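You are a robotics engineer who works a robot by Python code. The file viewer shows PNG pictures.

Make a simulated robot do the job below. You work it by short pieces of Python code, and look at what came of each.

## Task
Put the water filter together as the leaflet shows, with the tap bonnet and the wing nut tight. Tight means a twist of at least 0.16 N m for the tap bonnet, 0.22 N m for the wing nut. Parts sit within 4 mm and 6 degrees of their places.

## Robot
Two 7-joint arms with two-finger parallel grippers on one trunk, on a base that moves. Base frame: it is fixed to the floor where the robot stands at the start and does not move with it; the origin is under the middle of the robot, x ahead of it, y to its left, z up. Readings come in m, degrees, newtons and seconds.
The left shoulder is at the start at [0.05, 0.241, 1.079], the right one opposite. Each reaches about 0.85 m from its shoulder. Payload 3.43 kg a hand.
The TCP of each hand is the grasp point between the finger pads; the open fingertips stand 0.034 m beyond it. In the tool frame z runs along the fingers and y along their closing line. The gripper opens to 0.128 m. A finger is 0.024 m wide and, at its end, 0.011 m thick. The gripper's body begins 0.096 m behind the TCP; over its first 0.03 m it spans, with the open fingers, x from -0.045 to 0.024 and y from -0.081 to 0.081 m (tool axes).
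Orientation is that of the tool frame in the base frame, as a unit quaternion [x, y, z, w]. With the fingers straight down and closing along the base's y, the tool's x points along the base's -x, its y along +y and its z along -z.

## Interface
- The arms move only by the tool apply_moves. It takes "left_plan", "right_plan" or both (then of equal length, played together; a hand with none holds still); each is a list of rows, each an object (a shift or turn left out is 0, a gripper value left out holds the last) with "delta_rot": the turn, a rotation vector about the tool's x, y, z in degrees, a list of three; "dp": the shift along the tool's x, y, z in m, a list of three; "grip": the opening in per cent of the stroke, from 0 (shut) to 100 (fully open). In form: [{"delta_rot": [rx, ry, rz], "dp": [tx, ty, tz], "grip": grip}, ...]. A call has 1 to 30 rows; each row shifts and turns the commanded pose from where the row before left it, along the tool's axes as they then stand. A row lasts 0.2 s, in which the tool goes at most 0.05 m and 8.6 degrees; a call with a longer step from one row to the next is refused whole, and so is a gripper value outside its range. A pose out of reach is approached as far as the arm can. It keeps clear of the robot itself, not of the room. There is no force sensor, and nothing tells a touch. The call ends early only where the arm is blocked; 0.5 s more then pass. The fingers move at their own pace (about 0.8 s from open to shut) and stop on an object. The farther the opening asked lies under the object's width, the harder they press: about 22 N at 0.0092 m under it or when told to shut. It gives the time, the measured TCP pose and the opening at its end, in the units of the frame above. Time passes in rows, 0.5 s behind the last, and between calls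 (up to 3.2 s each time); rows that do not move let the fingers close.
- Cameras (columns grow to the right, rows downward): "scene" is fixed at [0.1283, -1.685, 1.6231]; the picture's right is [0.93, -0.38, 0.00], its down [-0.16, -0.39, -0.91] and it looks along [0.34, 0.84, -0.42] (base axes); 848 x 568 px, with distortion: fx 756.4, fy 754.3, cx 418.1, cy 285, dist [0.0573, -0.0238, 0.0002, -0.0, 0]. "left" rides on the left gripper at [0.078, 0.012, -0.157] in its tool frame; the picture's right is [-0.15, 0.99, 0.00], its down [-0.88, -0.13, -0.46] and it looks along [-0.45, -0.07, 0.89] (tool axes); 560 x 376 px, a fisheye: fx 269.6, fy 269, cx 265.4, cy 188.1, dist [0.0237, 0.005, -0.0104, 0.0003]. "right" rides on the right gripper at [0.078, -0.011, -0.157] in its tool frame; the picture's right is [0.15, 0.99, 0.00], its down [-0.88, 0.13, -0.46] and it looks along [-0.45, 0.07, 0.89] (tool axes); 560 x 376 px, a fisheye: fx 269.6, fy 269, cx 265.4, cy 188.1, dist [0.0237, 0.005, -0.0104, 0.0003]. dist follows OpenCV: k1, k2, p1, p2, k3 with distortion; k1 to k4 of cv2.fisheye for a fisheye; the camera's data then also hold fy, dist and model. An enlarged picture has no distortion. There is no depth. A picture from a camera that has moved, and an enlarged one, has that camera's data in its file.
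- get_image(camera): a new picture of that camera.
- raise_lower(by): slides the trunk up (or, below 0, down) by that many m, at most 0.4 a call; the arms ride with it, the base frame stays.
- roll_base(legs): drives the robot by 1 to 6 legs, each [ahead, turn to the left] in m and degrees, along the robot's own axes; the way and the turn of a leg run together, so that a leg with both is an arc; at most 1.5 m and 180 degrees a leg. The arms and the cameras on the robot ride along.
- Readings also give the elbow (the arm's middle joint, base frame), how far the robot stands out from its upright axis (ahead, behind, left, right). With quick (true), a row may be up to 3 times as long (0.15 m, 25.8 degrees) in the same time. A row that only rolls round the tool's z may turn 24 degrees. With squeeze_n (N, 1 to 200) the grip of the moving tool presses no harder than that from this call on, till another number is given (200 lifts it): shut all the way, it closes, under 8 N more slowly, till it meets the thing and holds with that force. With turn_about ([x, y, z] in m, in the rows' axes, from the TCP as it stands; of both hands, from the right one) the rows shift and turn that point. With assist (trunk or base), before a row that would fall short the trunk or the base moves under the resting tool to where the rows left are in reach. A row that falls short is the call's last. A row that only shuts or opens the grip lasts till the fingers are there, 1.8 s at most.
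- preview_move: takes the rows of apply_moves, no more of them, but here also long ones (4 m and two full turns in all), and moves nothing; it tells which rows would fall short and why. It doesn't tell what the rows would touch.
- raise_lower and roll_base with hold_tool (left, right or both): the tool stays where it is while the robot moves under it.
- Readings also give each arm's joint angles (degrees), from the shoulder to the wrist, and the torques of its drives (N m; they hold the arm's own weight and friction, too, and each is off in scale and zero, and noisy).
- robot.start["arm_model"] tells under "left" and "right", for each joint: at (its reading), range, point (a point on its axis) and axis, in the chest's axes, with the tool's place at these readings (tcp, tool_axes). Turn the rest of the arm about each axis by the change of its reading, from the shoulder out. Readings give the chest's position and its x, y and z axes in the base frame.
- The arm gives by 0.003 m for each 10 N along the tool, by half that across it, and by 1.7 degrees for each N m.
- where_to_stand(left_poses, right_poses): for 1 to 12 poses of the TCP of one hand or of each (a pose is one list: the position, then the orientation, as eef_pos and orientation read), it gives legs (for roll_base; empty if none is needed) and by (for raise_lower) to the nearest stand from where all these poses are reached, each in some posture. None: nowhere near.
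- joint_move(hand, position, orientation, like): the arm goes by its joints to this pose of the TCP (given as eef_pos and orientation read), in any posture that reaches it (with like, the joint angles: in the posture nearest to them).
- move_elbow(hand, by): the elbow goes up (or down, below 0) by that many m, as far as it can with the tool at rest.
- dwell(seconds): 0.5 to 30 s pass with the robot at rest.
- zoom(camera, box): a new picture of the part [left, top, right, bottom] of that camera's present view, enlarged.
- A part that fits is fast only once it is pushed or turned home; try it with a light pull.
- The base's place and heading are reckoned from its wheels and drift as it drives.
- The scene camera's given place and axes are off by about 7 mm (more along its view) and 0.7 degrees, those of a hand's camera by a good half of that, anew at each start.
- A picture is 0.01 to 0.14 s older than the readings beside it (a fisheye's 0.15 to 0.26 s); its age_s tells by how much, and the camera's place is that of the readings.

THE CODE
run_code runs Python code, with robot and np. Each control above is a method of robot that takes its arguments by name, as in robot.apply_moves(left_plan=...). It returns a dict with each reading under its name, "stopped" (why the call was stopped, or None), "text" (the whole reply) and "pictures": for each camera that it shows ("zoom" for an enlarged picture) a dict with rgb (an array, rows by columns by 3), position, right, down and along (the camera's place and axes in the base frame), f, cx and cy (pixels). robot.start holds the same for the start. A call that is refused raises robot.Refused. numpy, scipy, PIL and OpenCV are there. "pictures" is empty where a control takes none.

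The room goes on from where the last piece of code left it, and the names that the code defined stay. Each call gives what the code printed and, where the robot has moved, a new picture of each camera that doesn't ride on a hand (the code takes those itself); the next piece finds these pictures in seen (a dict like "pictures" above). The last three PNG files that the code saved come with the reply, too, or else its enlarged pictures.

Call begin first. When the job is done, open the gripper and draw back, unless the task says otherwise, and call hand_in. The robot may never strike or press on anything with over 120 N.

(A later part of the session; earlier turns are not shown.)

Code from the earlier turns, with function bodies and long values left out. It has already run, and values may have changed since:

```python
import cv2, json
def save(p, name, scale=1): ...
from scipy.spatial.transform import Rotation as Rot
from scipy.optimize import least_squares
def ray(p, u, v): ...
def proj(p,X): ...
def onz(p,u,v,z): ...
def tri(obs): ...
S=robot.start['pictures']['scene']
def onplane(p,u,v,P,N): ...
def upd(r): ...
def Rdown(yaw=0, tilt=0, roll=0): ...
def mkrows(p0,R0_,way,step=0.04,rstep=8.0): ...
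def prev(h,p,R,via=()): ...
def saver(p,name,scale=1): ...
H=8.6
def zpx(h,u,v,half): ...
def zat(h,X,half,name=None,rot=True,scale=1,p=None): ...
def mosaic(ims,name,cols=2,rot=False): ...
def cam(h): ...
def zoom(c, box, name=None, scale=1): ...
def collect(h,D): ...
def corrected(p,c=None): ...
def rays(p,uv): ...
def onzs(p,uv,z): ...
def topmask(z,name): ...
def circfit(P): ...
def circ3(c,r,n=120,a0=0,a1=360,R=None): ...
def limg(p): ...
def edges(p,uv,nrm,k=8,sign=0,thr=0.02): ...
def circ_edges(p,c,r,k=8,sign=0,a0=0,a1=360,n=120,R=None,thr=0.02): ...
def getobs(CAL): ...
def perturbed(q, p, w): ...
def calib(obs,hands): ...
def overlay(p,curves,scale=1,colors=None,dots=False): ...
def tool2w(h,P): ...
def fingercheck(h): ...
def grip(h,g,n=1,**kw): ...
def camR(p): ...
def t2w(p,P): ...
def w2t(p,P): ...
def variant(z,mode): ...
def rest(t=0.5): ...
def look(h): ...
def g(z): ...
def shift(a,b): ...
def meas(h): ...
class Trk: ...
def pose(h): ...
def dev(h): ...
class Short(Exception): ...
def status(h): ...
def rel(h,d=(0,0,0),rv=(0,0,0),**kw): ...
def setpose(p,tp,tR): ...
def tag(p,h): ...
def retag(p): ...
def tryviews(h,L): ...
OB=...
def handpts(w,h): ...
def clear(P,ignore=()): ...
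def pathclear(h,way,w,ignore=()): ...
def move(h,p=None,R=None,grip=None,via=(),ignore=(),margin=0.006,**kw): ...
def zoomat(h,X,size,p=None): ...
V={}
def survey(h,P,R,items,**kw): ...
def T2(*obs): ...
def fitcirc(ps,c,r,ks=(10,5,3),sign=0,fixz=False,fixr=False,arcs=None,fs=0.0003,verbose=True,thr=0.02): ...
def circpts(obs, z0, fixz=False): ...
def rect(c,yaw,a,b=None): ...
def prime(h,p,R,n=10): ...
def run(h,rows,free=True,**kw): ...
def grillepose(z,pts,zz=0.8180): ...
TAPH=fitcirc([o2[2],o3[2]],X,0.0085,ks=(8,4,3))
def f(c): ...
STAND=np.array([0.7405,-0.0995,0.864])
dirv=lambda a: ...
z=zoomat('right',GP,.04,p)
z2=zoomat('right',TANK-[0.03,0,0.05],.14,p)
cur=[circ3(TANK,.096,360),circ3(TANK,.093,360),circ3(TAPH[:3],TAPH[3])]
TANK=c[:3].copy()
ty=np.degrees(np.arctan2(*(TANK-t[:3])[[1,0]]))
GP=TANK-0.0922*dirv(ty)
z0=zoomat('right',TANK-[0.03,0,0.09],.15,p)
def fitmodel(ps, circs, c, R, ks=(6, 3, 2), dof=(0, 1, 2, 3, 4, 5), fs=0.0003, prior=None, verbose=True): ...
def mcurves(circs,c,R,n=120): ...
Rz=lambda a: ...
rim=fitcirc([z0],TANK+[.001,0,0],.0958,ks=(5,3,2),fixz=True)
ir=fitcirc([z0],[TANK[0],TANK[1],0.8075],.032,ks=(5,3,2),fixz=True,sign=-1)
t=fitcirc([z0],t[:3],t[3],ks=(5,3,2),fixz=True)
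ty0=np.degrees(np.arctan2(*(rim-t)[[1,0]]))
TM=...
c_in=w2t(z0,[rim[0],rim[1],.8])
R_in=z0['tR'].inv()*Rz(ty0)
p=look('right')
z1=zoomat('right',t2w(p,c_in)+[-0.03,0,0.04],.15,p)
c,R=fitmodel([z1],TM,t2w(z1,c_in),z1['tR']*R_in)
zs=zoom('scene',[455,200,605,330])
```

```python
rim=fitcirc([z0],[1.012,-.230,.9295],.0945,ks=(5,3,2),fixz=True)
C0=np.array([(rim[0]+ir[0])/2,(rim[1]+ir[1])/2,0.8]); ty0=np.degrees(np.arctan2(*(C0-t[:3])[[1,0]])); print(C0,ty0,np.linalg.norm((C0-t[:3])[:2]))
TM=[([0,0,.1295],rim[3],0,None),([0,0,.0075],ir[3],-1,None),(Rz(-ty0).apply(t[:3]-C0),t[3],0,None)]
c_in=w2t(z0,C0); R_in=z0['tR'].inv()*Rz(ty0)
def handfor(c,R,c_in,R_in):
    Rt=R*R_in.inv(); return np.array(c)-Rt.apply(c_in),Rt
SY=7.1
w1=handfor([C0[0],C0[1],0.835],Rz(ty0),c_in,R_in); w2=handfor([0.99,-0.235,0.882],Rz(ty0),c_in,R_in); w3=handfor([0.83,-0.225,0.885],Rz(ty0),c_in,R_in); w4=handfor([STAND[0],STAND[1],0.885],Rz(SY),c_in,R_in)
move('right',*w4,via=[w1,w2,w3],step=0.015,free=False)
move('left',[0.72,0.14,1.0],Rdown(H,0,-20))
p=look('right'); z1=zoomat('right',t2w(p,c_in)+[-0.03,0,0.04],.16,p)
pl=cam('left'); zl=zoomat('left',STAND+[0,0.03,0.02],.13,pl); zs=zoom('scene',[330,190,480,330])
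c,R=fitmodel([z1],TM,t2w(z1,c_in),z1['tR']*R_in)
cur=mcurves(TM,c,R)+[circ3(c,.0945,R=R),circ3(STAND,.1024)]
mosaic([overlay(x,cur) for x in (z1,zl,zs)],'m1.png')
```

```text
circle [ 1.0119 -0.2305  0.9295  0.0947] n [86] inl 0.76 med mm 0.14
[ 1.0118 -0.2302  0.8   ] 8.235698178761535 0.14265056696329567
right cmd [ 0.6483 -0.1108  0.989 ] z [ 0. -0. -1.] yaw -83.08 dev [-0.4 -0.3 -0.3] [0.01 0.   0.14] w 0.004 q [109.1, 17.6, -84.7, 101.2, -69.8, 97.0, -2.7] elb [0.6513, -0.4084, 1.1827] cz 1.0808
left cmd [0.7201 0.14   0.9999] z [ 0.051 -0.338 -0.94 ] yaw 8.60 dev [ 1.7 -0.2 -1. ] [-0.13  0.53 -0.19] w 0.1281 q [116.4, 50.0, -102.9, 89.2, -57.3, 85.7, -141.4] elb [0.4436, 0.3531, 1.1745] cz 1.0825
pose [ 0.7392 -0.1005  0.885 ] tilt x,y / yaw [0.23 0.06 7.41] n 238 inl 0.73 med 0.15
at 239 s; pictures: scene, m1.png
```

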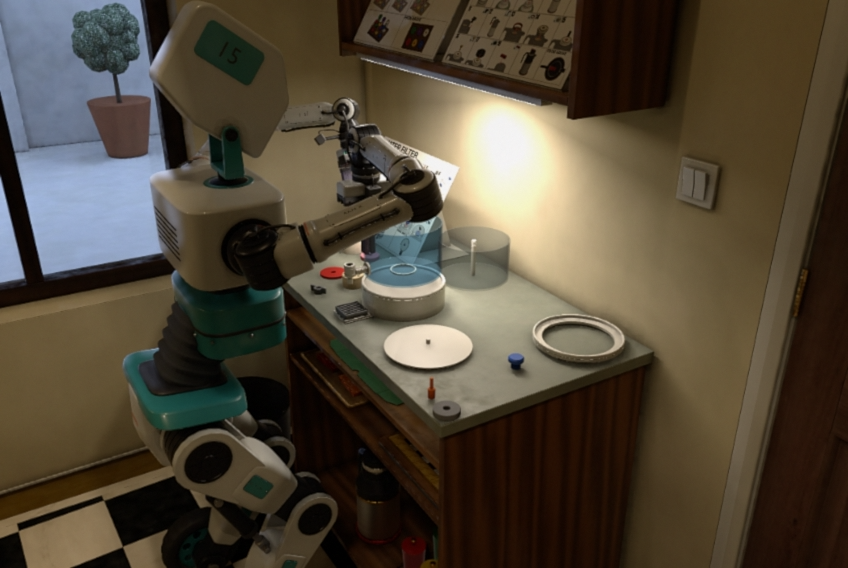

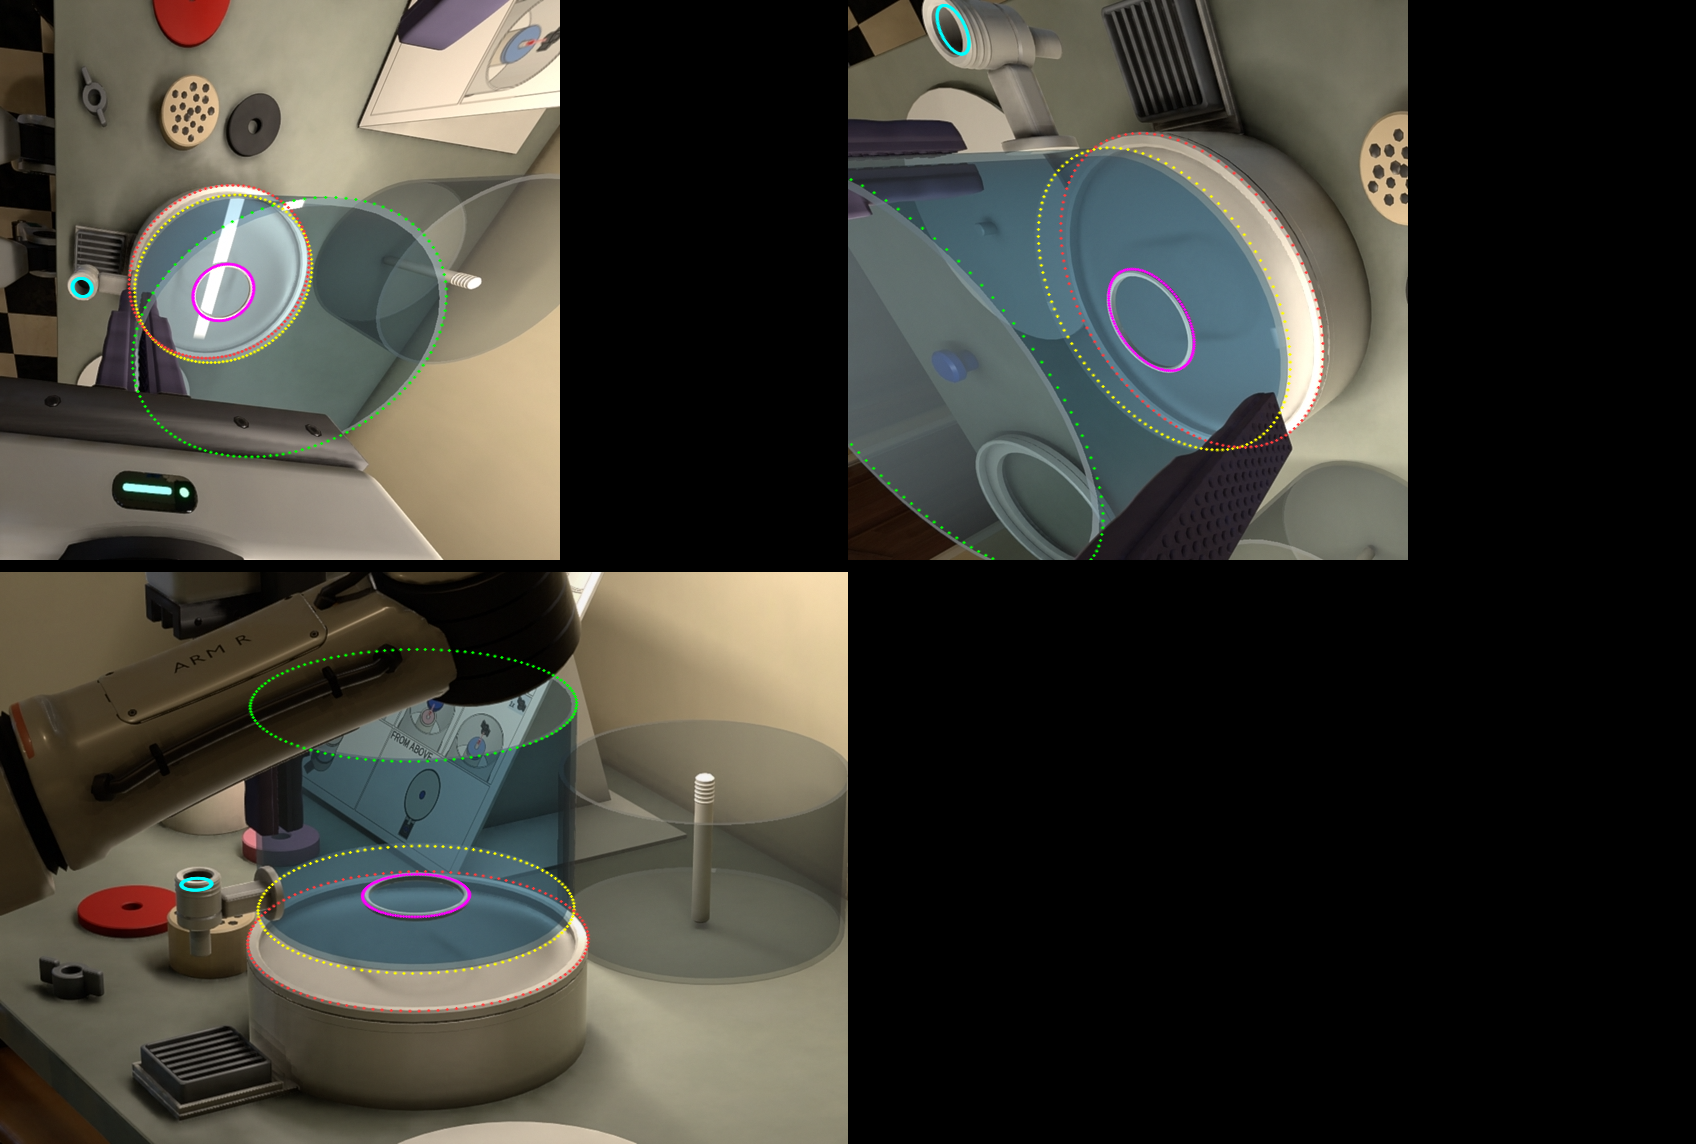

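```python
move('right',*handfor([STAND[0]+0.0004,STAND[1]+0.0005,0.867],Rz(SY),c_in,R_in),step=0.006,free=False)
p=look('right'); z1=zoomat('right',STAND,.12,p); zs=zoom('scene',[350,250,460,325]); zl=zoomat('left',STAND+[0,0.0,0.0],.125)
cs=fitcirc([z1],STAND,.1024,ks=(3,2),fixz=True); ci=fitcirc([z1],[STAND[0],STAND[1],0.8745],.0319,ks=(4,2),fixz=True,sign=-1)
cs=fitcirc([zl],STAND,.1024,ks=(3,2),fixz=True); ci=fitcirc([zl],[STAND[0],STAND[1],0.8745],.0319,ks=(4,2),fixz=True,sign=-1)
mosaic([z1,zl],'m1.png'); save(zs,'m2.png',1.5)
```

```text
right cmd [ 0.6487 -0.1103  0.971 ] z [ 0. -0. -1.] yaw -83.08 dev [ 1.  -1.4  0.4] [0.08 0.09 0.14] w 0.0043 q [107.3, 18.0, -86.0, 102.8, -71.8, 95.2, -2.1] elb [0.6555, -0.4121, 1.1735] cz 1.0825
circle [ 0.7409 -0.0991  0.864   0.1022] n [100] inl 0.92 med mm 0.06
circle [ 0.7418 -0.1003  0.8745  0.0319] n [120] inl 0.92 med mm 0.11
circle [ 0.7401 -0.1003  0.864   0.1036] n [91] inl 0.78 med mm 0.19
circle [ 0.7409 -0.1028  0.8745  0.0323] n [120] inl 0.86 med mm 0.16
at 241 s; pictures: scene, m1.png, m2.png
```

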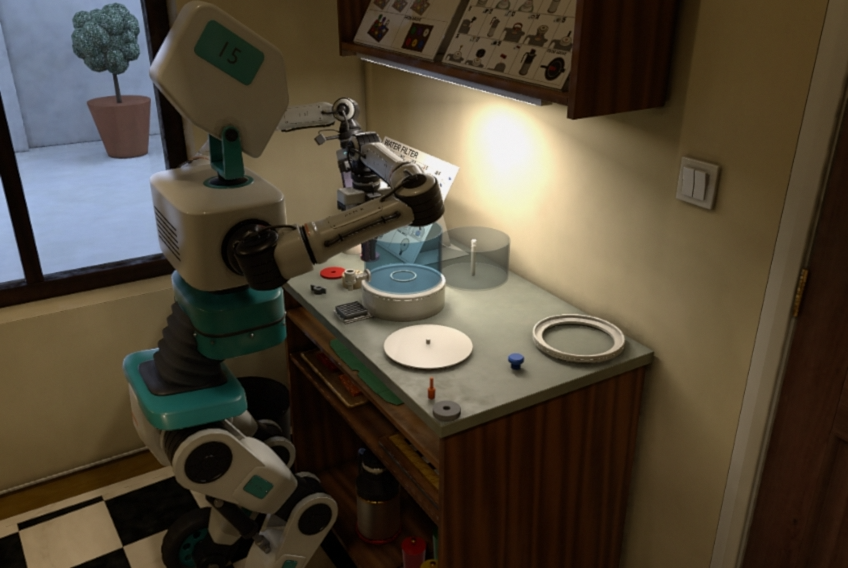

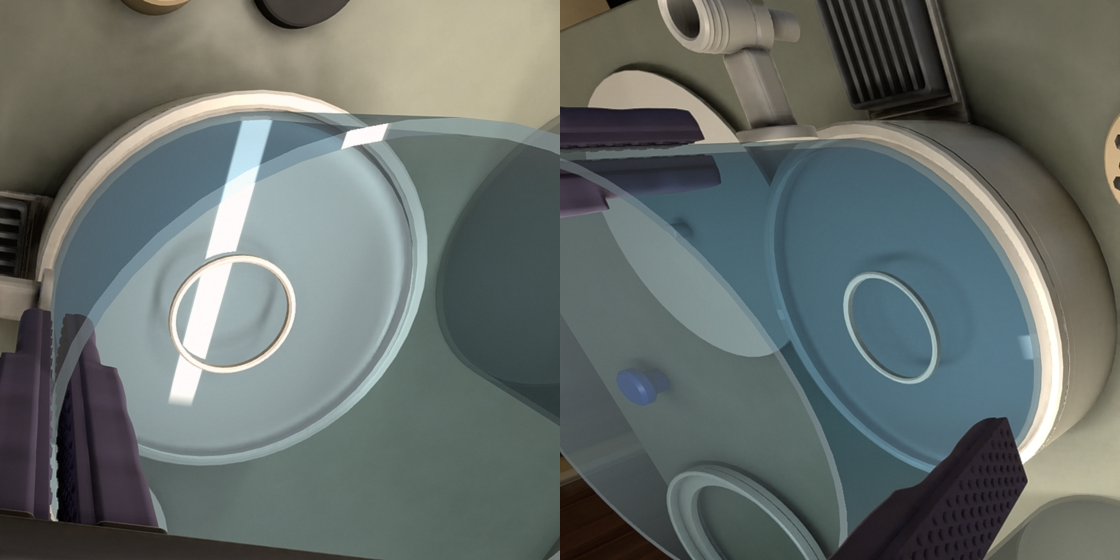

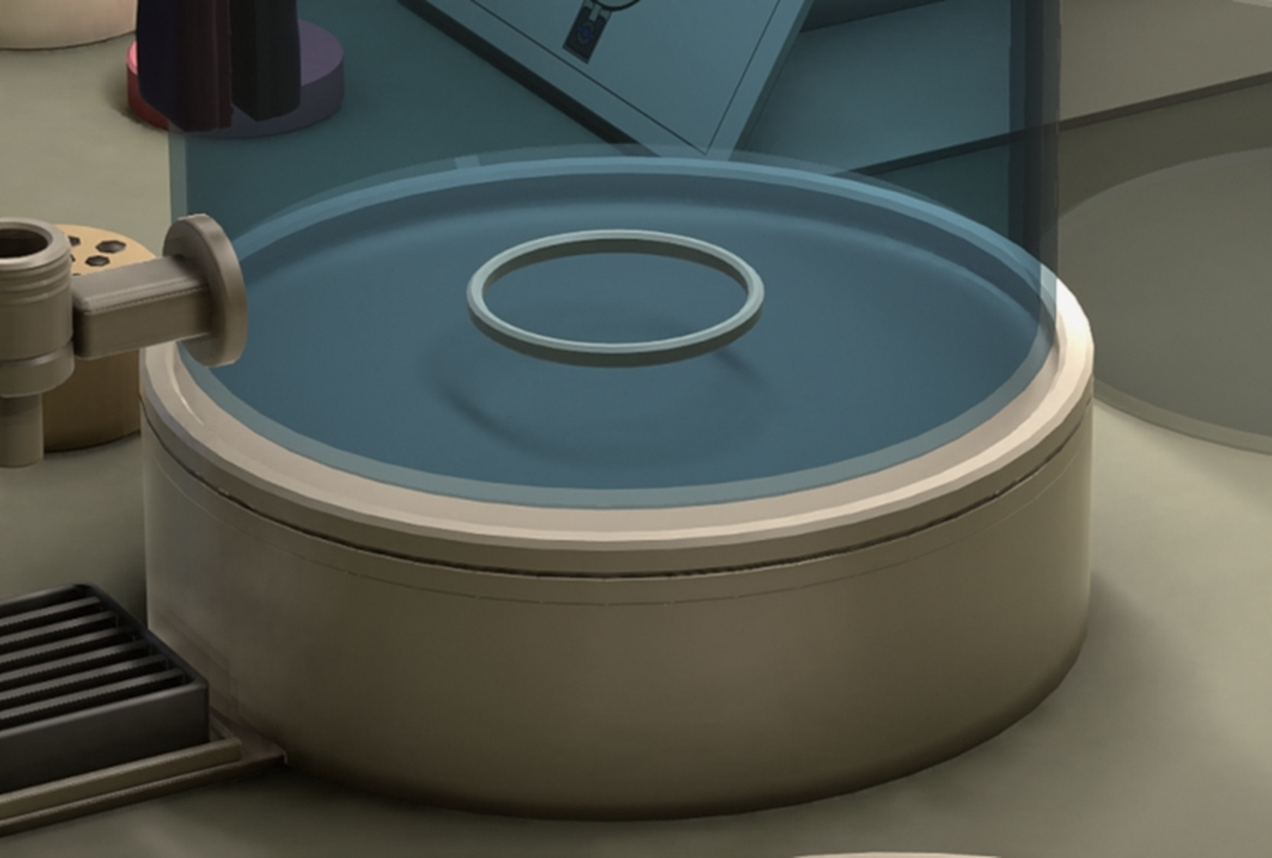

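```python
for zz in (0.863,0.860,0.8575,0.855):
    move('right',*handfor([STAND[0]+0.0001,STAND[1]+0.0013,zz],Rz(SY),c_in,R_in),step=0.004,free=False)
rest(); zs=zoom('scene',[350,250,460,325]); save(zs,'m2.png',1.5)
```

```text
right cmd [ 0.6484 -0.1095  0.967 ] z [ 0. -0. -1.] yaw -83.08 dev [ 0.5 -1.   0.2] [0.08 0.09 0.14] w 0.0043 q [106.9, 18.1, -86.3, 103.1, -72.2, 94.8, -1.9] elb [0.6536, -0.411, 1.1723] cz 1.0825
right cmd [ 0.6484 -0.1095  0.964 ] z [ 0. -0. -1.] yaw -83.08 dev [-0.6 -1.6  0.8] [0.01 0.   0.14] w 0.0043 q [106.7, 18.0, -86.5, 103.2, -72.4, 94.6, -1.8] elb [0.6541, -0.4108, 1.1709] cz 1.0825
right cmd [ 0.6484 -0.1095  0.9615] z [ 0. -0. -1.] yaw -83.08 dev [-0.5 -2.1  0.5] [-0.    0.16  0.14] w 0.0043 q [106.4, 18.1, -86.7, 103.5, -72.8, 94.3, -1.8] elb [0.6548, -0.4105, 1.1699] cz 1.0825
right cmd [ 0.6484 -0.1095  0.959 ] z [ 0. -0. -1.] yaw -83.08 dev [-0.7 -1.4  1.7] [0.01 0.   0.14] w 0.0039 q [106.3, 18.1, -86.8, 103.7, -73.0, 94.2, -1.6] elb [0.654, -0.4136, 1.1702] cz 1.0825
at 244 s; pictures: scene, m2.png
```

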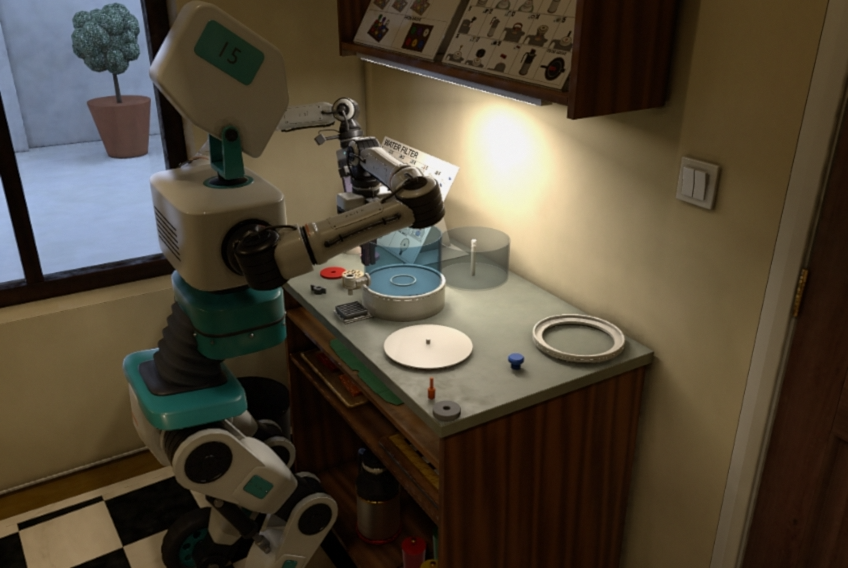

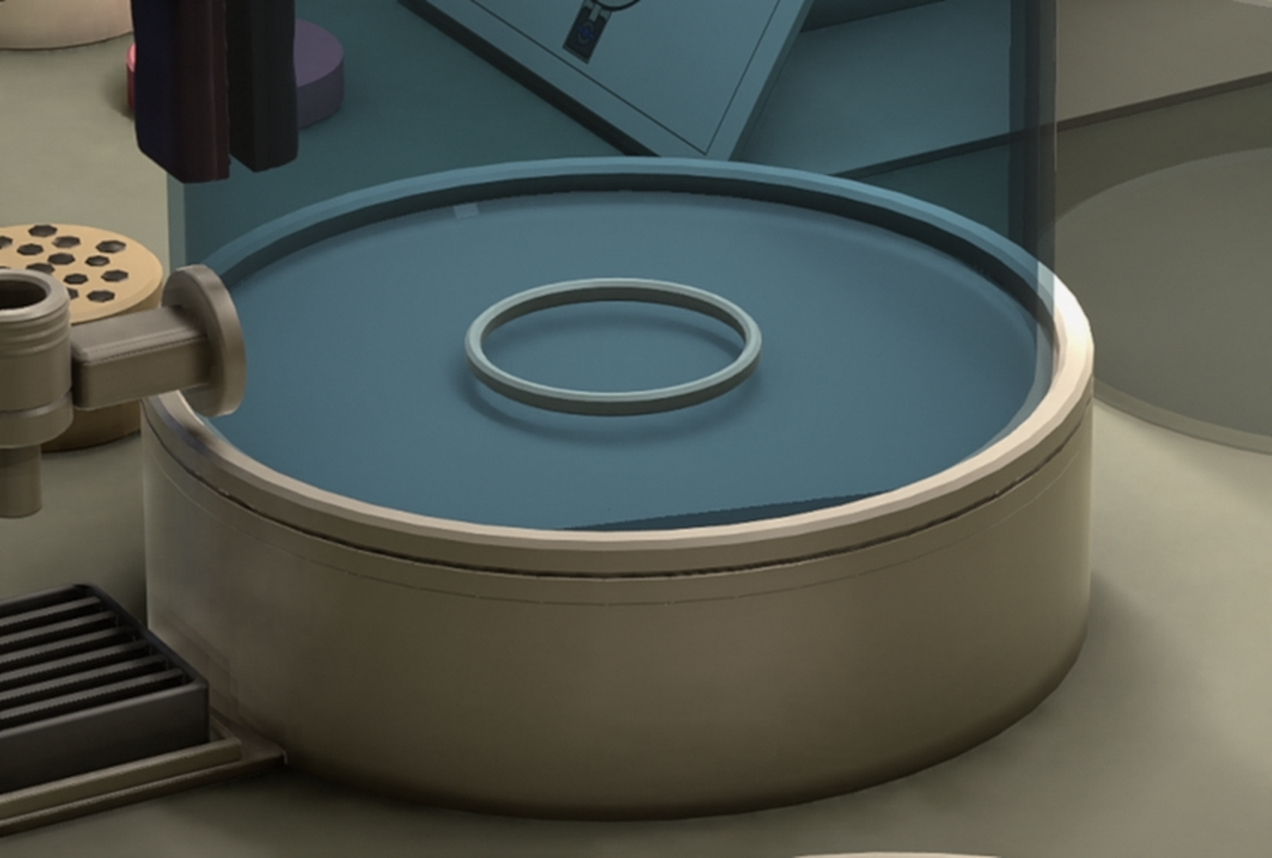

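```python
def sshift(a,b,box):
    x0,y0,x1,y1=box; A=g(a)[y0:y1,x0:x1]; B=g(b); m=25
    Bx=B[max(0,y0-m):y1+m,max(0,x0-m):x1+m]; r=cv2.matchTemplate(Bx,A,cv2.TM_CCOEFF_NORMED); _,mx,_,(u,v)=cv2.minMaxLoc(r)
    du=dv=0
    if 0<u<r.shape[1]-1: du=0.5*(r[v,u-1]-r[v,u+1])/(r[v,u-1]-2*r[v,u]+r[v,u+1])
    if 0<v<r.shape[0]-1: dv=0.5*(r[v-1,u]-r[v+1,u])/(r[v-1,u]-2*r[v,u]+r[v+1,u])
    return np.array([u+du+max(0,x0-m)-x0,v+dv+max(0,y0-m)-y0]).round(1),round(mx,2)
zs0=zs
for zz in (0.852,0.8565,0.8595):
    move('right',*handfor([STAND[0]+0.0001,STAND[1]+0.0013,zz],Rz(SY),c_in,R_in),step=0.004,free=False); rest()
    zs=zoom('scene',[350,250,460,325]); print('ring',sshift(zs0,zs,(300,175,520,285)),'tap',sshift(zs0,zs,(50,170,170,280)),'tray',sshift(zs0,zs,(30,400,190,520)),'finger',sshift(zs0,zs,(85,70,205,130)))
move('right',*handfor([STAND[0]+0.0001,STAND[1]+0.0013,0.856],Rz(SY),c_in,R_in),step=0.004,free=False)
save(zs,'m2.png')
```

```text
right cmd [ 0.6484 -0.1095  0.956 ] z [ 0. -0. -1.] yaw -83.08 dev [-2.2 -0.6  4.6] [-0.06 -0.25  0.05] w 0.0039 q [106.3, 17.9, -86.9, 103.6, -73.2, 94.2, -1.5] elb [0.6547, -0.4105, 1.1668] cz 1.0827
ring (array([-0.2, -0.6], dtype=float32), 0.97) tap (array([-0.2,  0.1], dtype=float32), 1.0) tray (array([ 0., -0.], dtype=float32), 1.0) finger (array([-0.8,  0.1], dtype=float32), 1.0)
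right cmd [ 0.6484 -0.1095  0.9605] z [ 0. -0. -1.] yaw -83.08 dev [-1.  -1.3  0.5] [-0.08  0.08  0.05] w 0.0039 q [106.3, 18.1, -86.8, 103.6, -73.0, 94.3, -1.6] elb [0.6553, -0.4104, 1.1673] cz 1.0824
ring (array([-1. , -0.6], dtype=float32), 0.97) tap (array([-0.3, -0.2], dtype=float32), 0.99) tray (array([0., 0.], dtype=float32), 1.0) finger (array([-0.5, -0.5], dtype=float32), 1.0)
right cmd [ 0.6484 -0.1095  0.9635] z [ 0. -0. -1.] yaw -83.08 dev [-0.5 -0.3 -0.2] [0.08 0.09 0.05] w 0.0039 q [106.5, 18.2, -86.5, 103.3, -72.6, 94.6, -1.9] elb [0.656, -0.4074, 1.169] cz 1.0825
ring (array([  1.5, -10.4], dtype=float32), 0.93) tap (array([  2.6, -10.8], dtype=float32), 0.82) tray (array([ 0., -0.], dtype=float32), 1.0) finger (array([  1.7, -10.7], dtype=float32), 0.98)
right cmd [ 0.6484 -0.1095  0.96  ] z [ 0. -0. -1.] yaw -83.08 dev [-0.8 -1.2  0.8] [-0.08  0.08  0.05] w 0.0043 q [106.2, 18.1, -86.7, 103.6, -73.0, 94.3, -1.7] elb [0.6569, -0.4097, 1.1665] cz 1.0825
at 248 s; pictures: scene, m2.png
```

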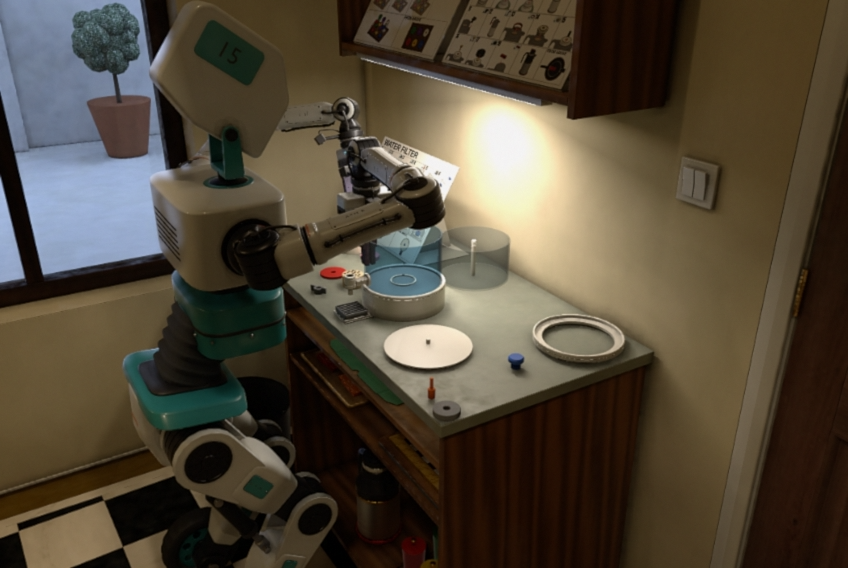

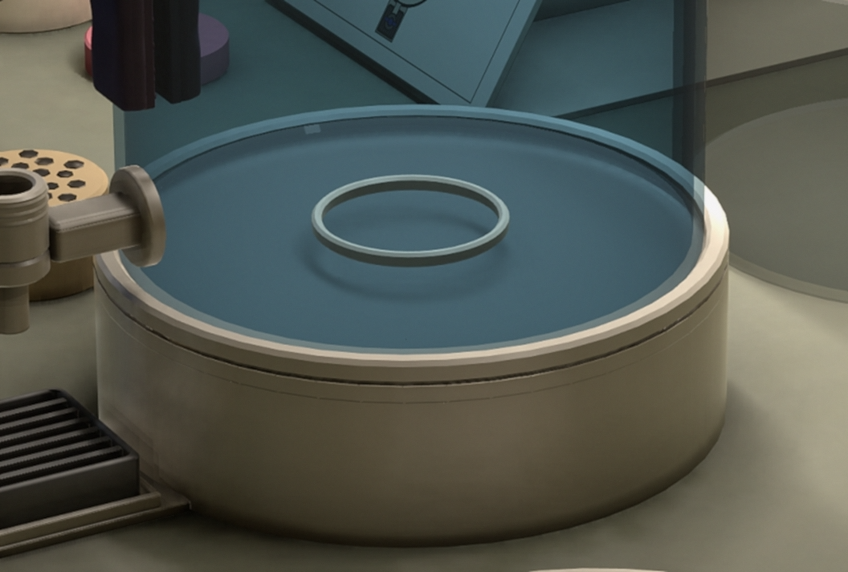

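```python
grip('right',22)
rel('right',[0,0,0.085],step=0.02)
ZT=0.856
OB['tank']=[STAND[0],STAND[1],.0947,.856,.986,0.0905]; TAP=np.array([*(STAND-0.1425*dirv(SY))[:2],ZT+0.0485]); OB['tap']=[TAP[0],TAP[1],.015,.86,TAP[2],0]; OB['taparm']=[*(STAND-0.112*dirv(SY))[:2],.017,.87,.906,0]
grip('right',60)
p=look('right'); za=zoomat('right',TAP,.03,p); zi=zoomat('right',[STAND[0],STAND[1],.865],.12,p); zl=zoomat('left',TAP,.03); zs=zoomat('scene',TAP,.03)
mosaic([za,zl,zi],'m1.png',3); save(zs,'m2.png')
V['tap2']=[za,zl,zs]
```

```text
right cmd [ 0.6485 -0.1095  1.045 ] z [ 0. -0. -1.] yaw -83.08 dev [-0.1  0.9  0.1] [0.08 0.09 0.05] w 0.0283 q [114.4, 16.3, -81.4, 95.1, -64.7, 102.2, -4.8] elb [0.6407, -0.4026, 1.2108] cz 1.082
at 252 s; pictures: scene, m1.png, m2.png
```

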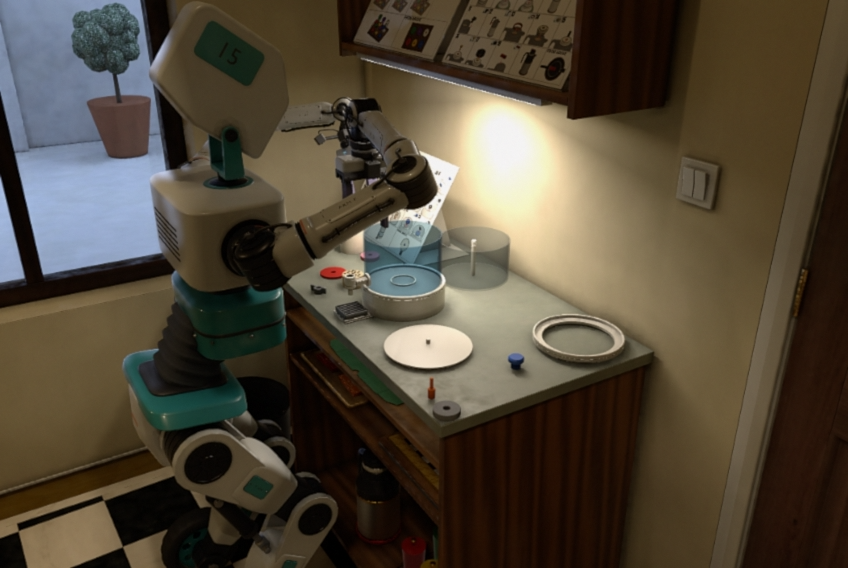

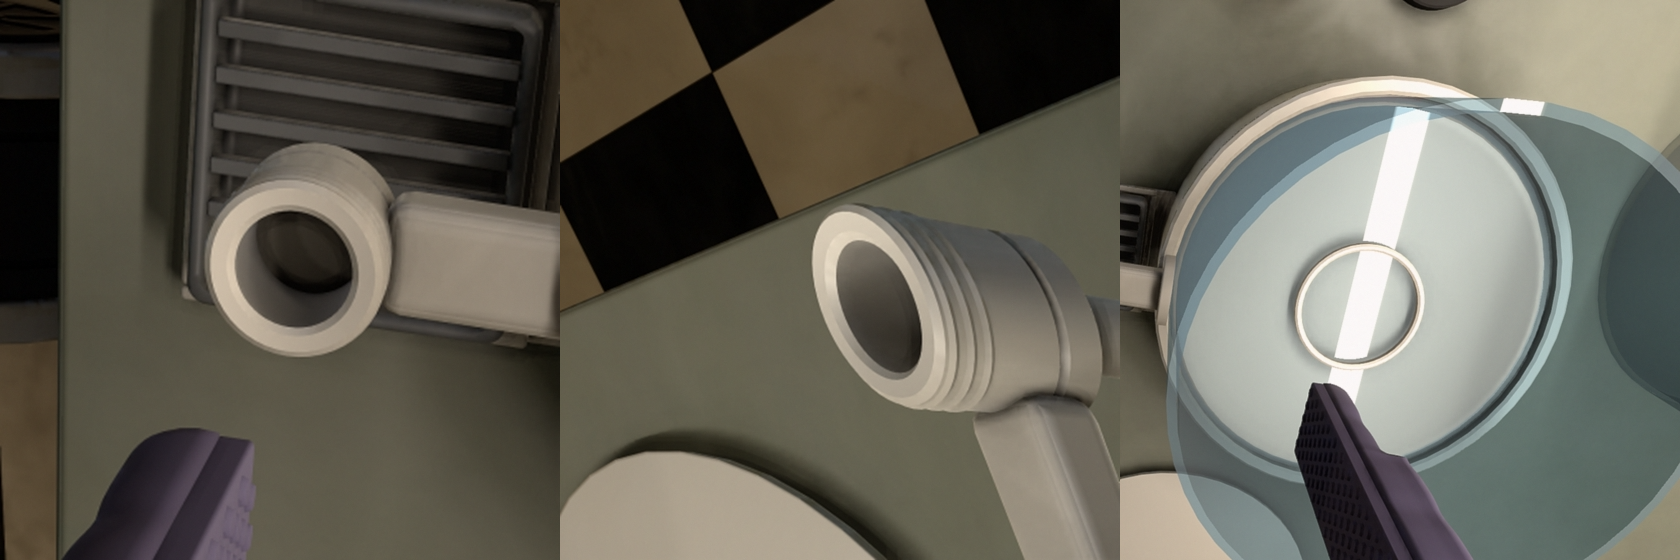

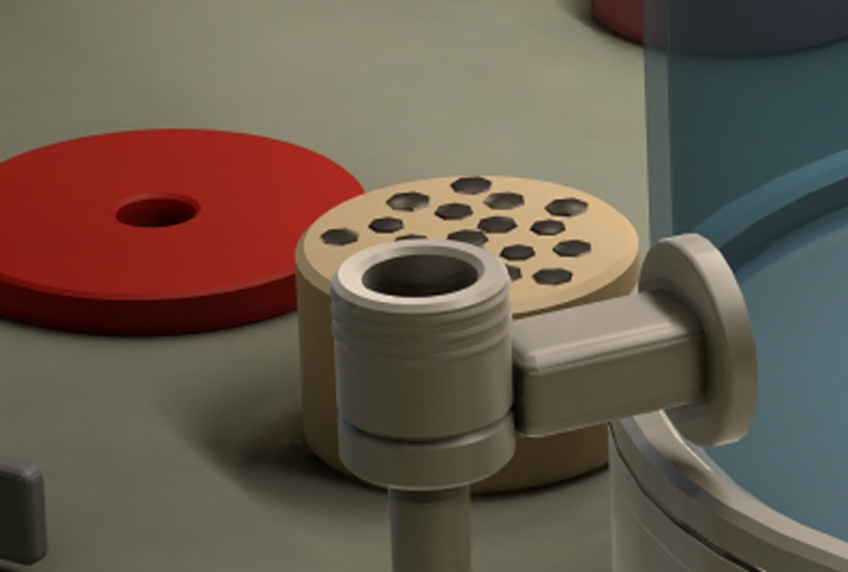

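```python
X,e=T2((za,296,269),(zl,319,305),(zs,421,274)); print(X,e)
th=fitcirc([za,zl,zs],X,0.0086,ks=(10,5,3)); th2=fitcirc([za,zl],X,0.0086,ks=(10,5,3)); to=fitcirc([za],th[:3]-[0,0,.001],0.0133,ks=(5,3),fixz=True)
TAP=th[:3].copy(); ci=fitcirc([zi],[STAND[0],STAND[1],ZT+.008],.0319,ks=(4,2),fixz=True,sign=-1); cs=fitcirc([zi],STAND,.1024,ks=(3,2),fixz=True)
print('tank yaw',np.degrees(np.arctan2(*(ci[:3]-TAP)[[1,0]])))
move('left',[0.62,0.22,1.0],Rdown(H+10))
SP=np.array([0.635,-0.523,0.82])
it=dict(spindle=(SP,.03),grey=([.643,-.58,.81],.036))
p1,o1=survey('right',[0.66,-0.50,0.91],Rdown(H-50,0,10),it,via=[([0.60,-0.25,1.04],Rdown(-70)),([0.64,-0.42,0.98],Rdown(-50))])
zs=zoomat('scene',SP,.03)
mosaic([V['spindle'][0],o1[0],o1[1]],'m1.png',3); save(zs,'m2.png')
```

```text
[ 0.5994 -0.1147  0.9049] [0.0004, 0.0007, 0.0006]
circle [ 0.5991 -0.1148  0.9052  0.0085] n [105, 113, 49] inl 0.76 med mm 0.12
circle [ 0.5992 -0.1143  0.9058  0.0084] n [120, 120] inl 0.99 med mm 0.05
circle [ 0.5992 -0.1148  0.9042  0.013 ] n [101] inl 0.95 med mm 0.06
circle [ 0.7397 -0.098   0.864   0.0317] n [115] inl 0.86 med mm 0.11
circle [ 0.7403 -0.0987  0.864   0.1018] n [63] inl 0.6 med mm 0.22
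tank yaw 6.828207424675327
left cmd [0.62 0.22 1.  ] z [-0.  0. -1.] yaw 18.60 dev [ 0.2  1.2 -0.6] [0.22 0.04 0.15] w 0.1281 q [129.6, 62.2, -109.3, 108.9, -68.1, 99.7, -124.7] elb [0.3728, 0.3825, 1.1783] cz 1.0814
right cmd [ 0.66   -0.5     0.9101] z [ 0.115  0.13  -0.985] yaw -41.39 dev [ 0.6 -2.6  1.5] [-0.29  0.06  0.26] w 0.0768 q [94.6, 98.0, -81.1, 124.2, -80.8, 91.7, -103.0] elb [0.3812, -0.6869, 1.0821] cz 1.0809
at 256 s; pictures: scene, m1.png, m2.png
```

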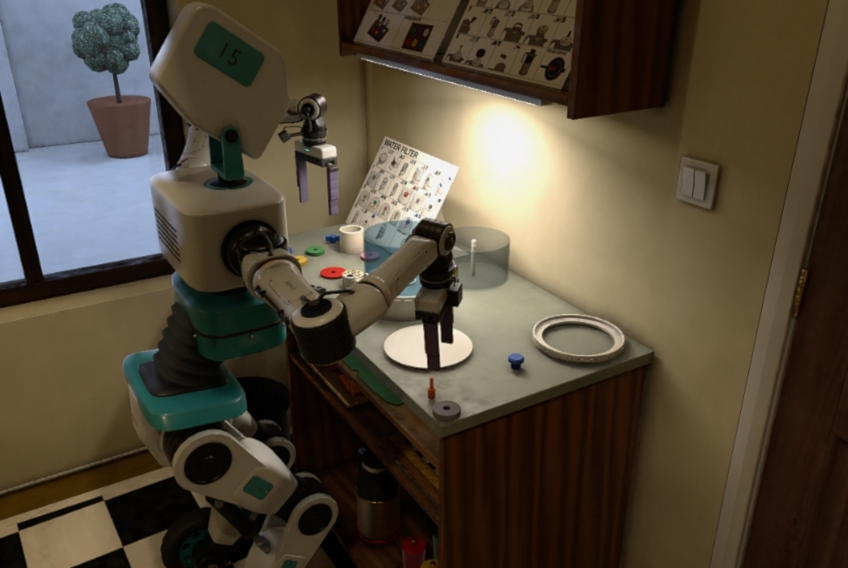

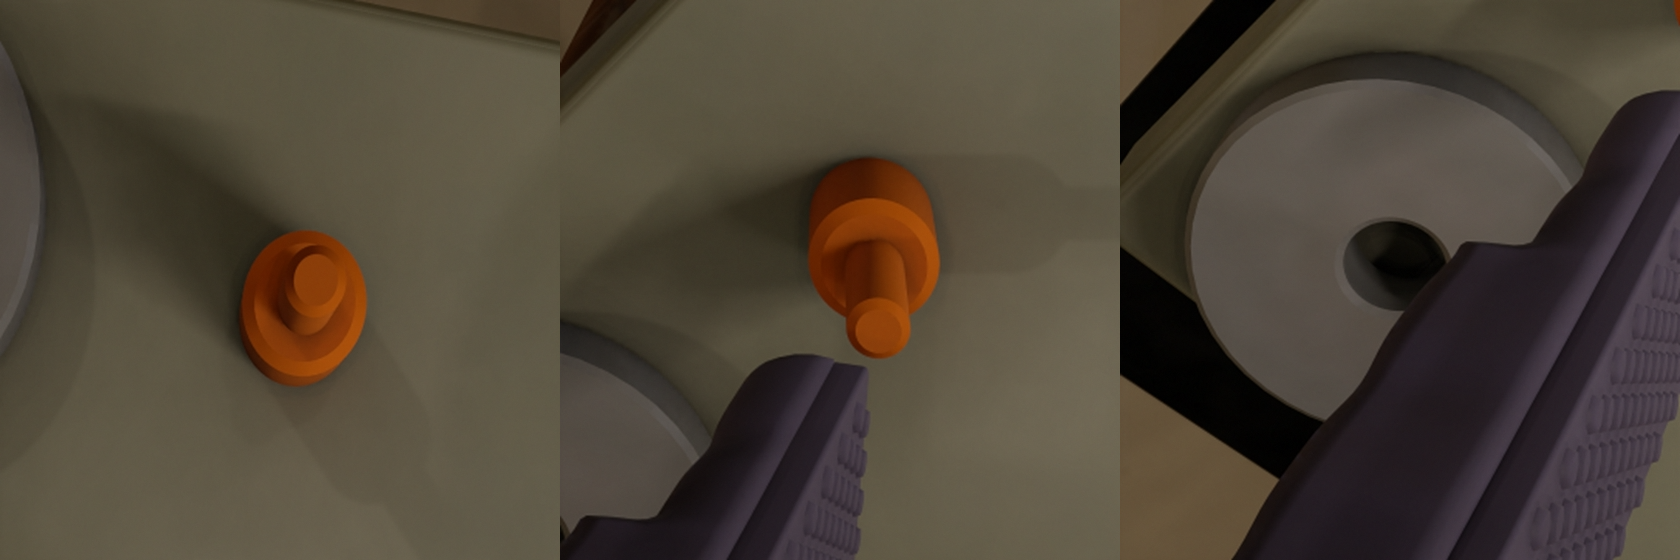

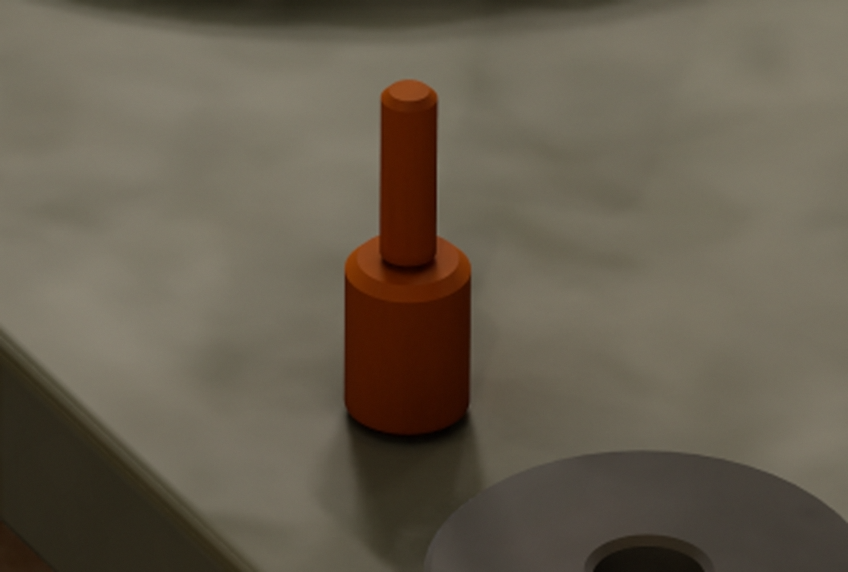

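```python
X,e=T2((V['spindle'][0],316,279),(o1[0],318,331),(zs,409,91)); print(X,e)
X2,e=T2((V['spindle'][0],316,279),(o1[0],318,331)); print(X2,e)
sc=np.linalg.norm(X-corrected(zs)['position'])/zs['f']; print('mm/px',sc*1000,'plug',126*sc,'stem',57*sc)
for zz in (0.80,0.822,0.824,0.846): print(zz,proj(corrected(zs),[X[0],X[1],zz]))
pl_=fitcirc([V['spindle'][0],o1[0]],[X2[0],X2[1],0.822],0.0073,ks=(6,3),fixz=True)
GREY=fitcirc([V['grey'][0],o1[1]],[.640,-.58,.812],0.027,ks=(25,12,5,3))
mosaic([overlay(p,[circ3(pl_[:3],pl_[3]),X2,circ3([X2[0],X2[1],.801],pl_[3])]) for p in (V['spindle'][0],o1[0])]+[overlay(o1[1],[circ3(GREY[:3],GREY[3])])],'m1.png',3)
```

```text
[ 0.6343 -0.519   0.8454] [0.0006, 0.0006, 0.0004]
[ 0.6342 -0.519   0.8448] [0.0005, 0.0005]
mm/px 0.12282183162972551 plug 0.015475550785345415 stem 0.007000844402894354
0.8 [[405.5884 407.559 ]]
0.822 [[405.7678 255.618 ]]
0.824 [[405.7842 241.7121]]
0.846 [[405.9661  87.7106]]
circle [ 0.6343 -0.5189  0.822   0.007 ] n [52, 47] inl 0.92 med mm 0.1
circle [ 0.6388 -0.5813  0.8086  0.0269] n [102, 62] inl 0.83 med mm 0.15
at 256 s; pictures: m1.png
```

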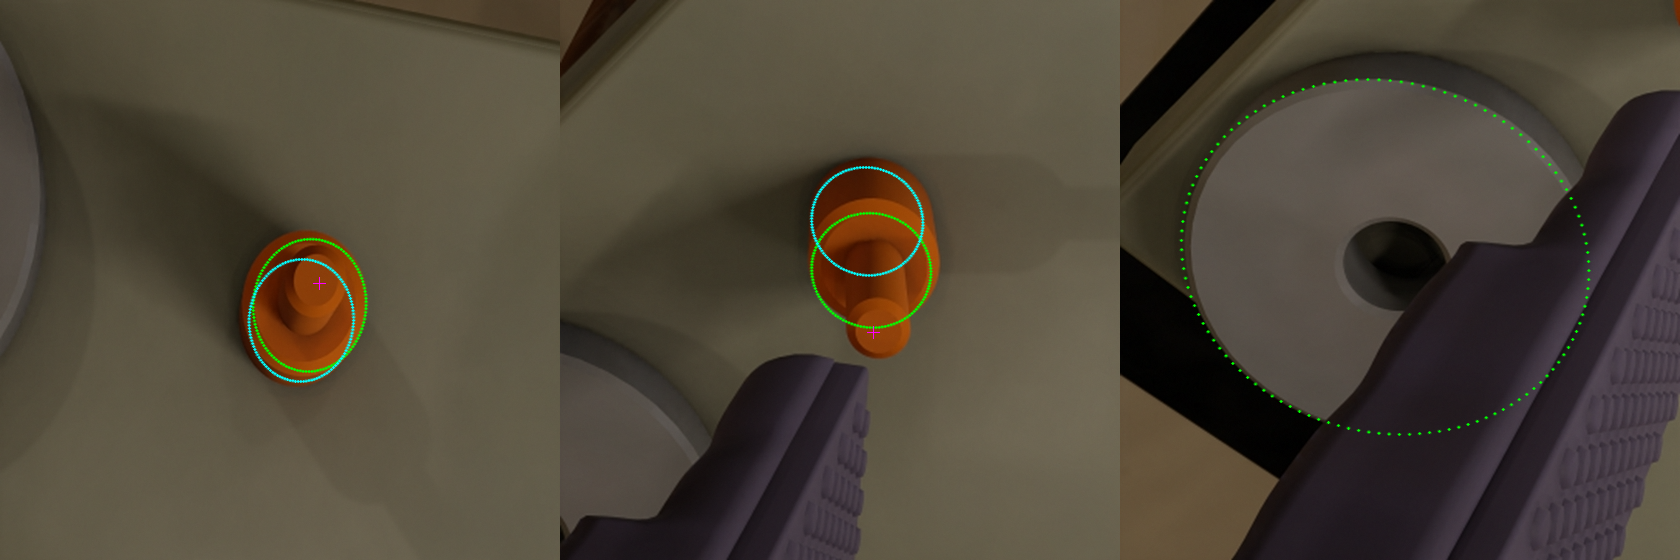

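```python
SP=np.array([0.6343,-0.519,0.8452]); OB['spindle']=[SP[0],SP[1],.008,.8,.846,0]; OB['grey']=[.6388,-.5813,.027,.8,.813,0]
move('right',[SP[0],SP[1],0.888],Rdown(-10),grip=20)
p=look('right'); z=zoomat('right',SP-[0,0,.01],.022,p)
mosaic([overlay(z,[circ3(SP,.0025),circ3(SP-[0,0,.001],.0035),circ3([SP[0],SP[1],.8195],.00775)],1.5)],'m1.png',1)
```

```text
right cmd [ 0.6343 -0.519   0.888 ] z [-0. -0. -1.] yaw -9.99 dev [ 0.8 -1.4  1.3] [-0.22  0.02  0.12] w 0.026 q [90.6, 96.8, -81.2, 125.8, -84.6, 97.8, -132.1] elb [0.3897, -0.6883, 1.0819] cz 1.0809
at 258 s; pictures: scene, m1.png
```

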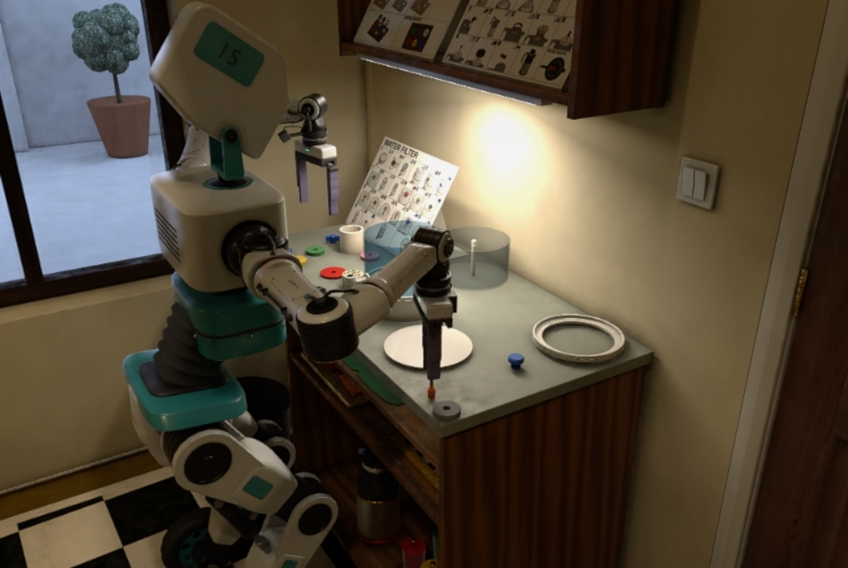

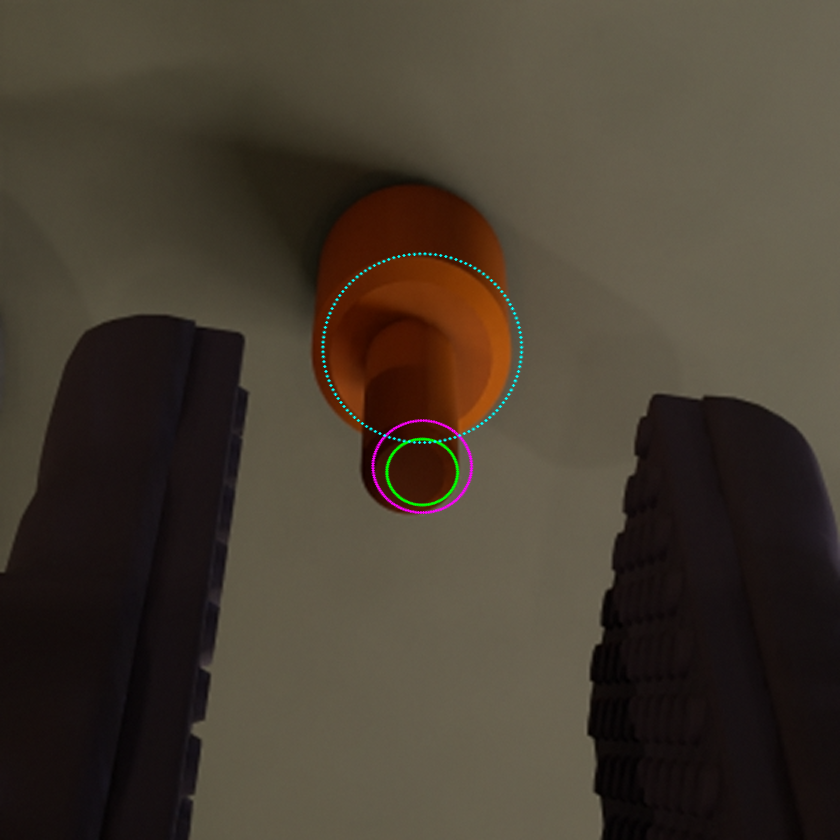

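```python
SP=SP+pose('right')[1].apply([0,-0.0008,0])
move('right',[SP[0],SP[1],0.860],step=0.01,ignore=['spindle'])
p=look('right'); z=zoomat('right',SP-[0,0,.01],.022,p)
print(grip('right',0)); rest()
z2=zoomat('right',SP-[0,0,.01],.022)
OB.pop('spindle'); rel('right',[0,0,0.03],step=0.01)
p=look('right'); s_in=w2t(z2,SP); z3=zoomat('right',t2w(p,s_in)-[0,0,.01],.022,p); zs=zoomat('scene',t2w(p,s_in)-[0,0,.02],.03)
def spc(S_): return [circ3(S_,.0025),circ3(S_-[0,0,.0257],.00775),circ3(S_-[0,0,.044],.00775)]
mosaic([overlay(z,spc(SP)),overlay(z2,spc(SP)),overlay(z3,spc(t2w(z3,s_in)))],'m1.png',3); save(zs,'m2.png'); print(s_in)
```

```text
right cmd [ 0.6342 -0.5198  0.86  ] z [-0. -0. -1.] yaw -9.99 dev [ 0.4 -0.6  0.4] [-0.2   0.24  0.01] w 0.026 q [87.3, 97.6, -84.1, 126.5, -87.8, 92.7, -132.3] elb [0.3859, -0.6853, 1.0816] cz 1.0809
0.0054
right cmd [ 0.6341 -0.5198  0.8901] z [-0. -0. -1.] yaw -9.99 dev [-0.7 -0.3 -0.2] [-0.2   0.12  0.01] w 0.0054 q [89.5, 97.0, -79.8, 125.8, -84.3, 98.1, -132.0] elb [0.3891, -0.6875, 1.0852] cz 1.0809
[-0.      0.      0.0149]
at 262 s; pictures: scene, m1.png, m2.png
```

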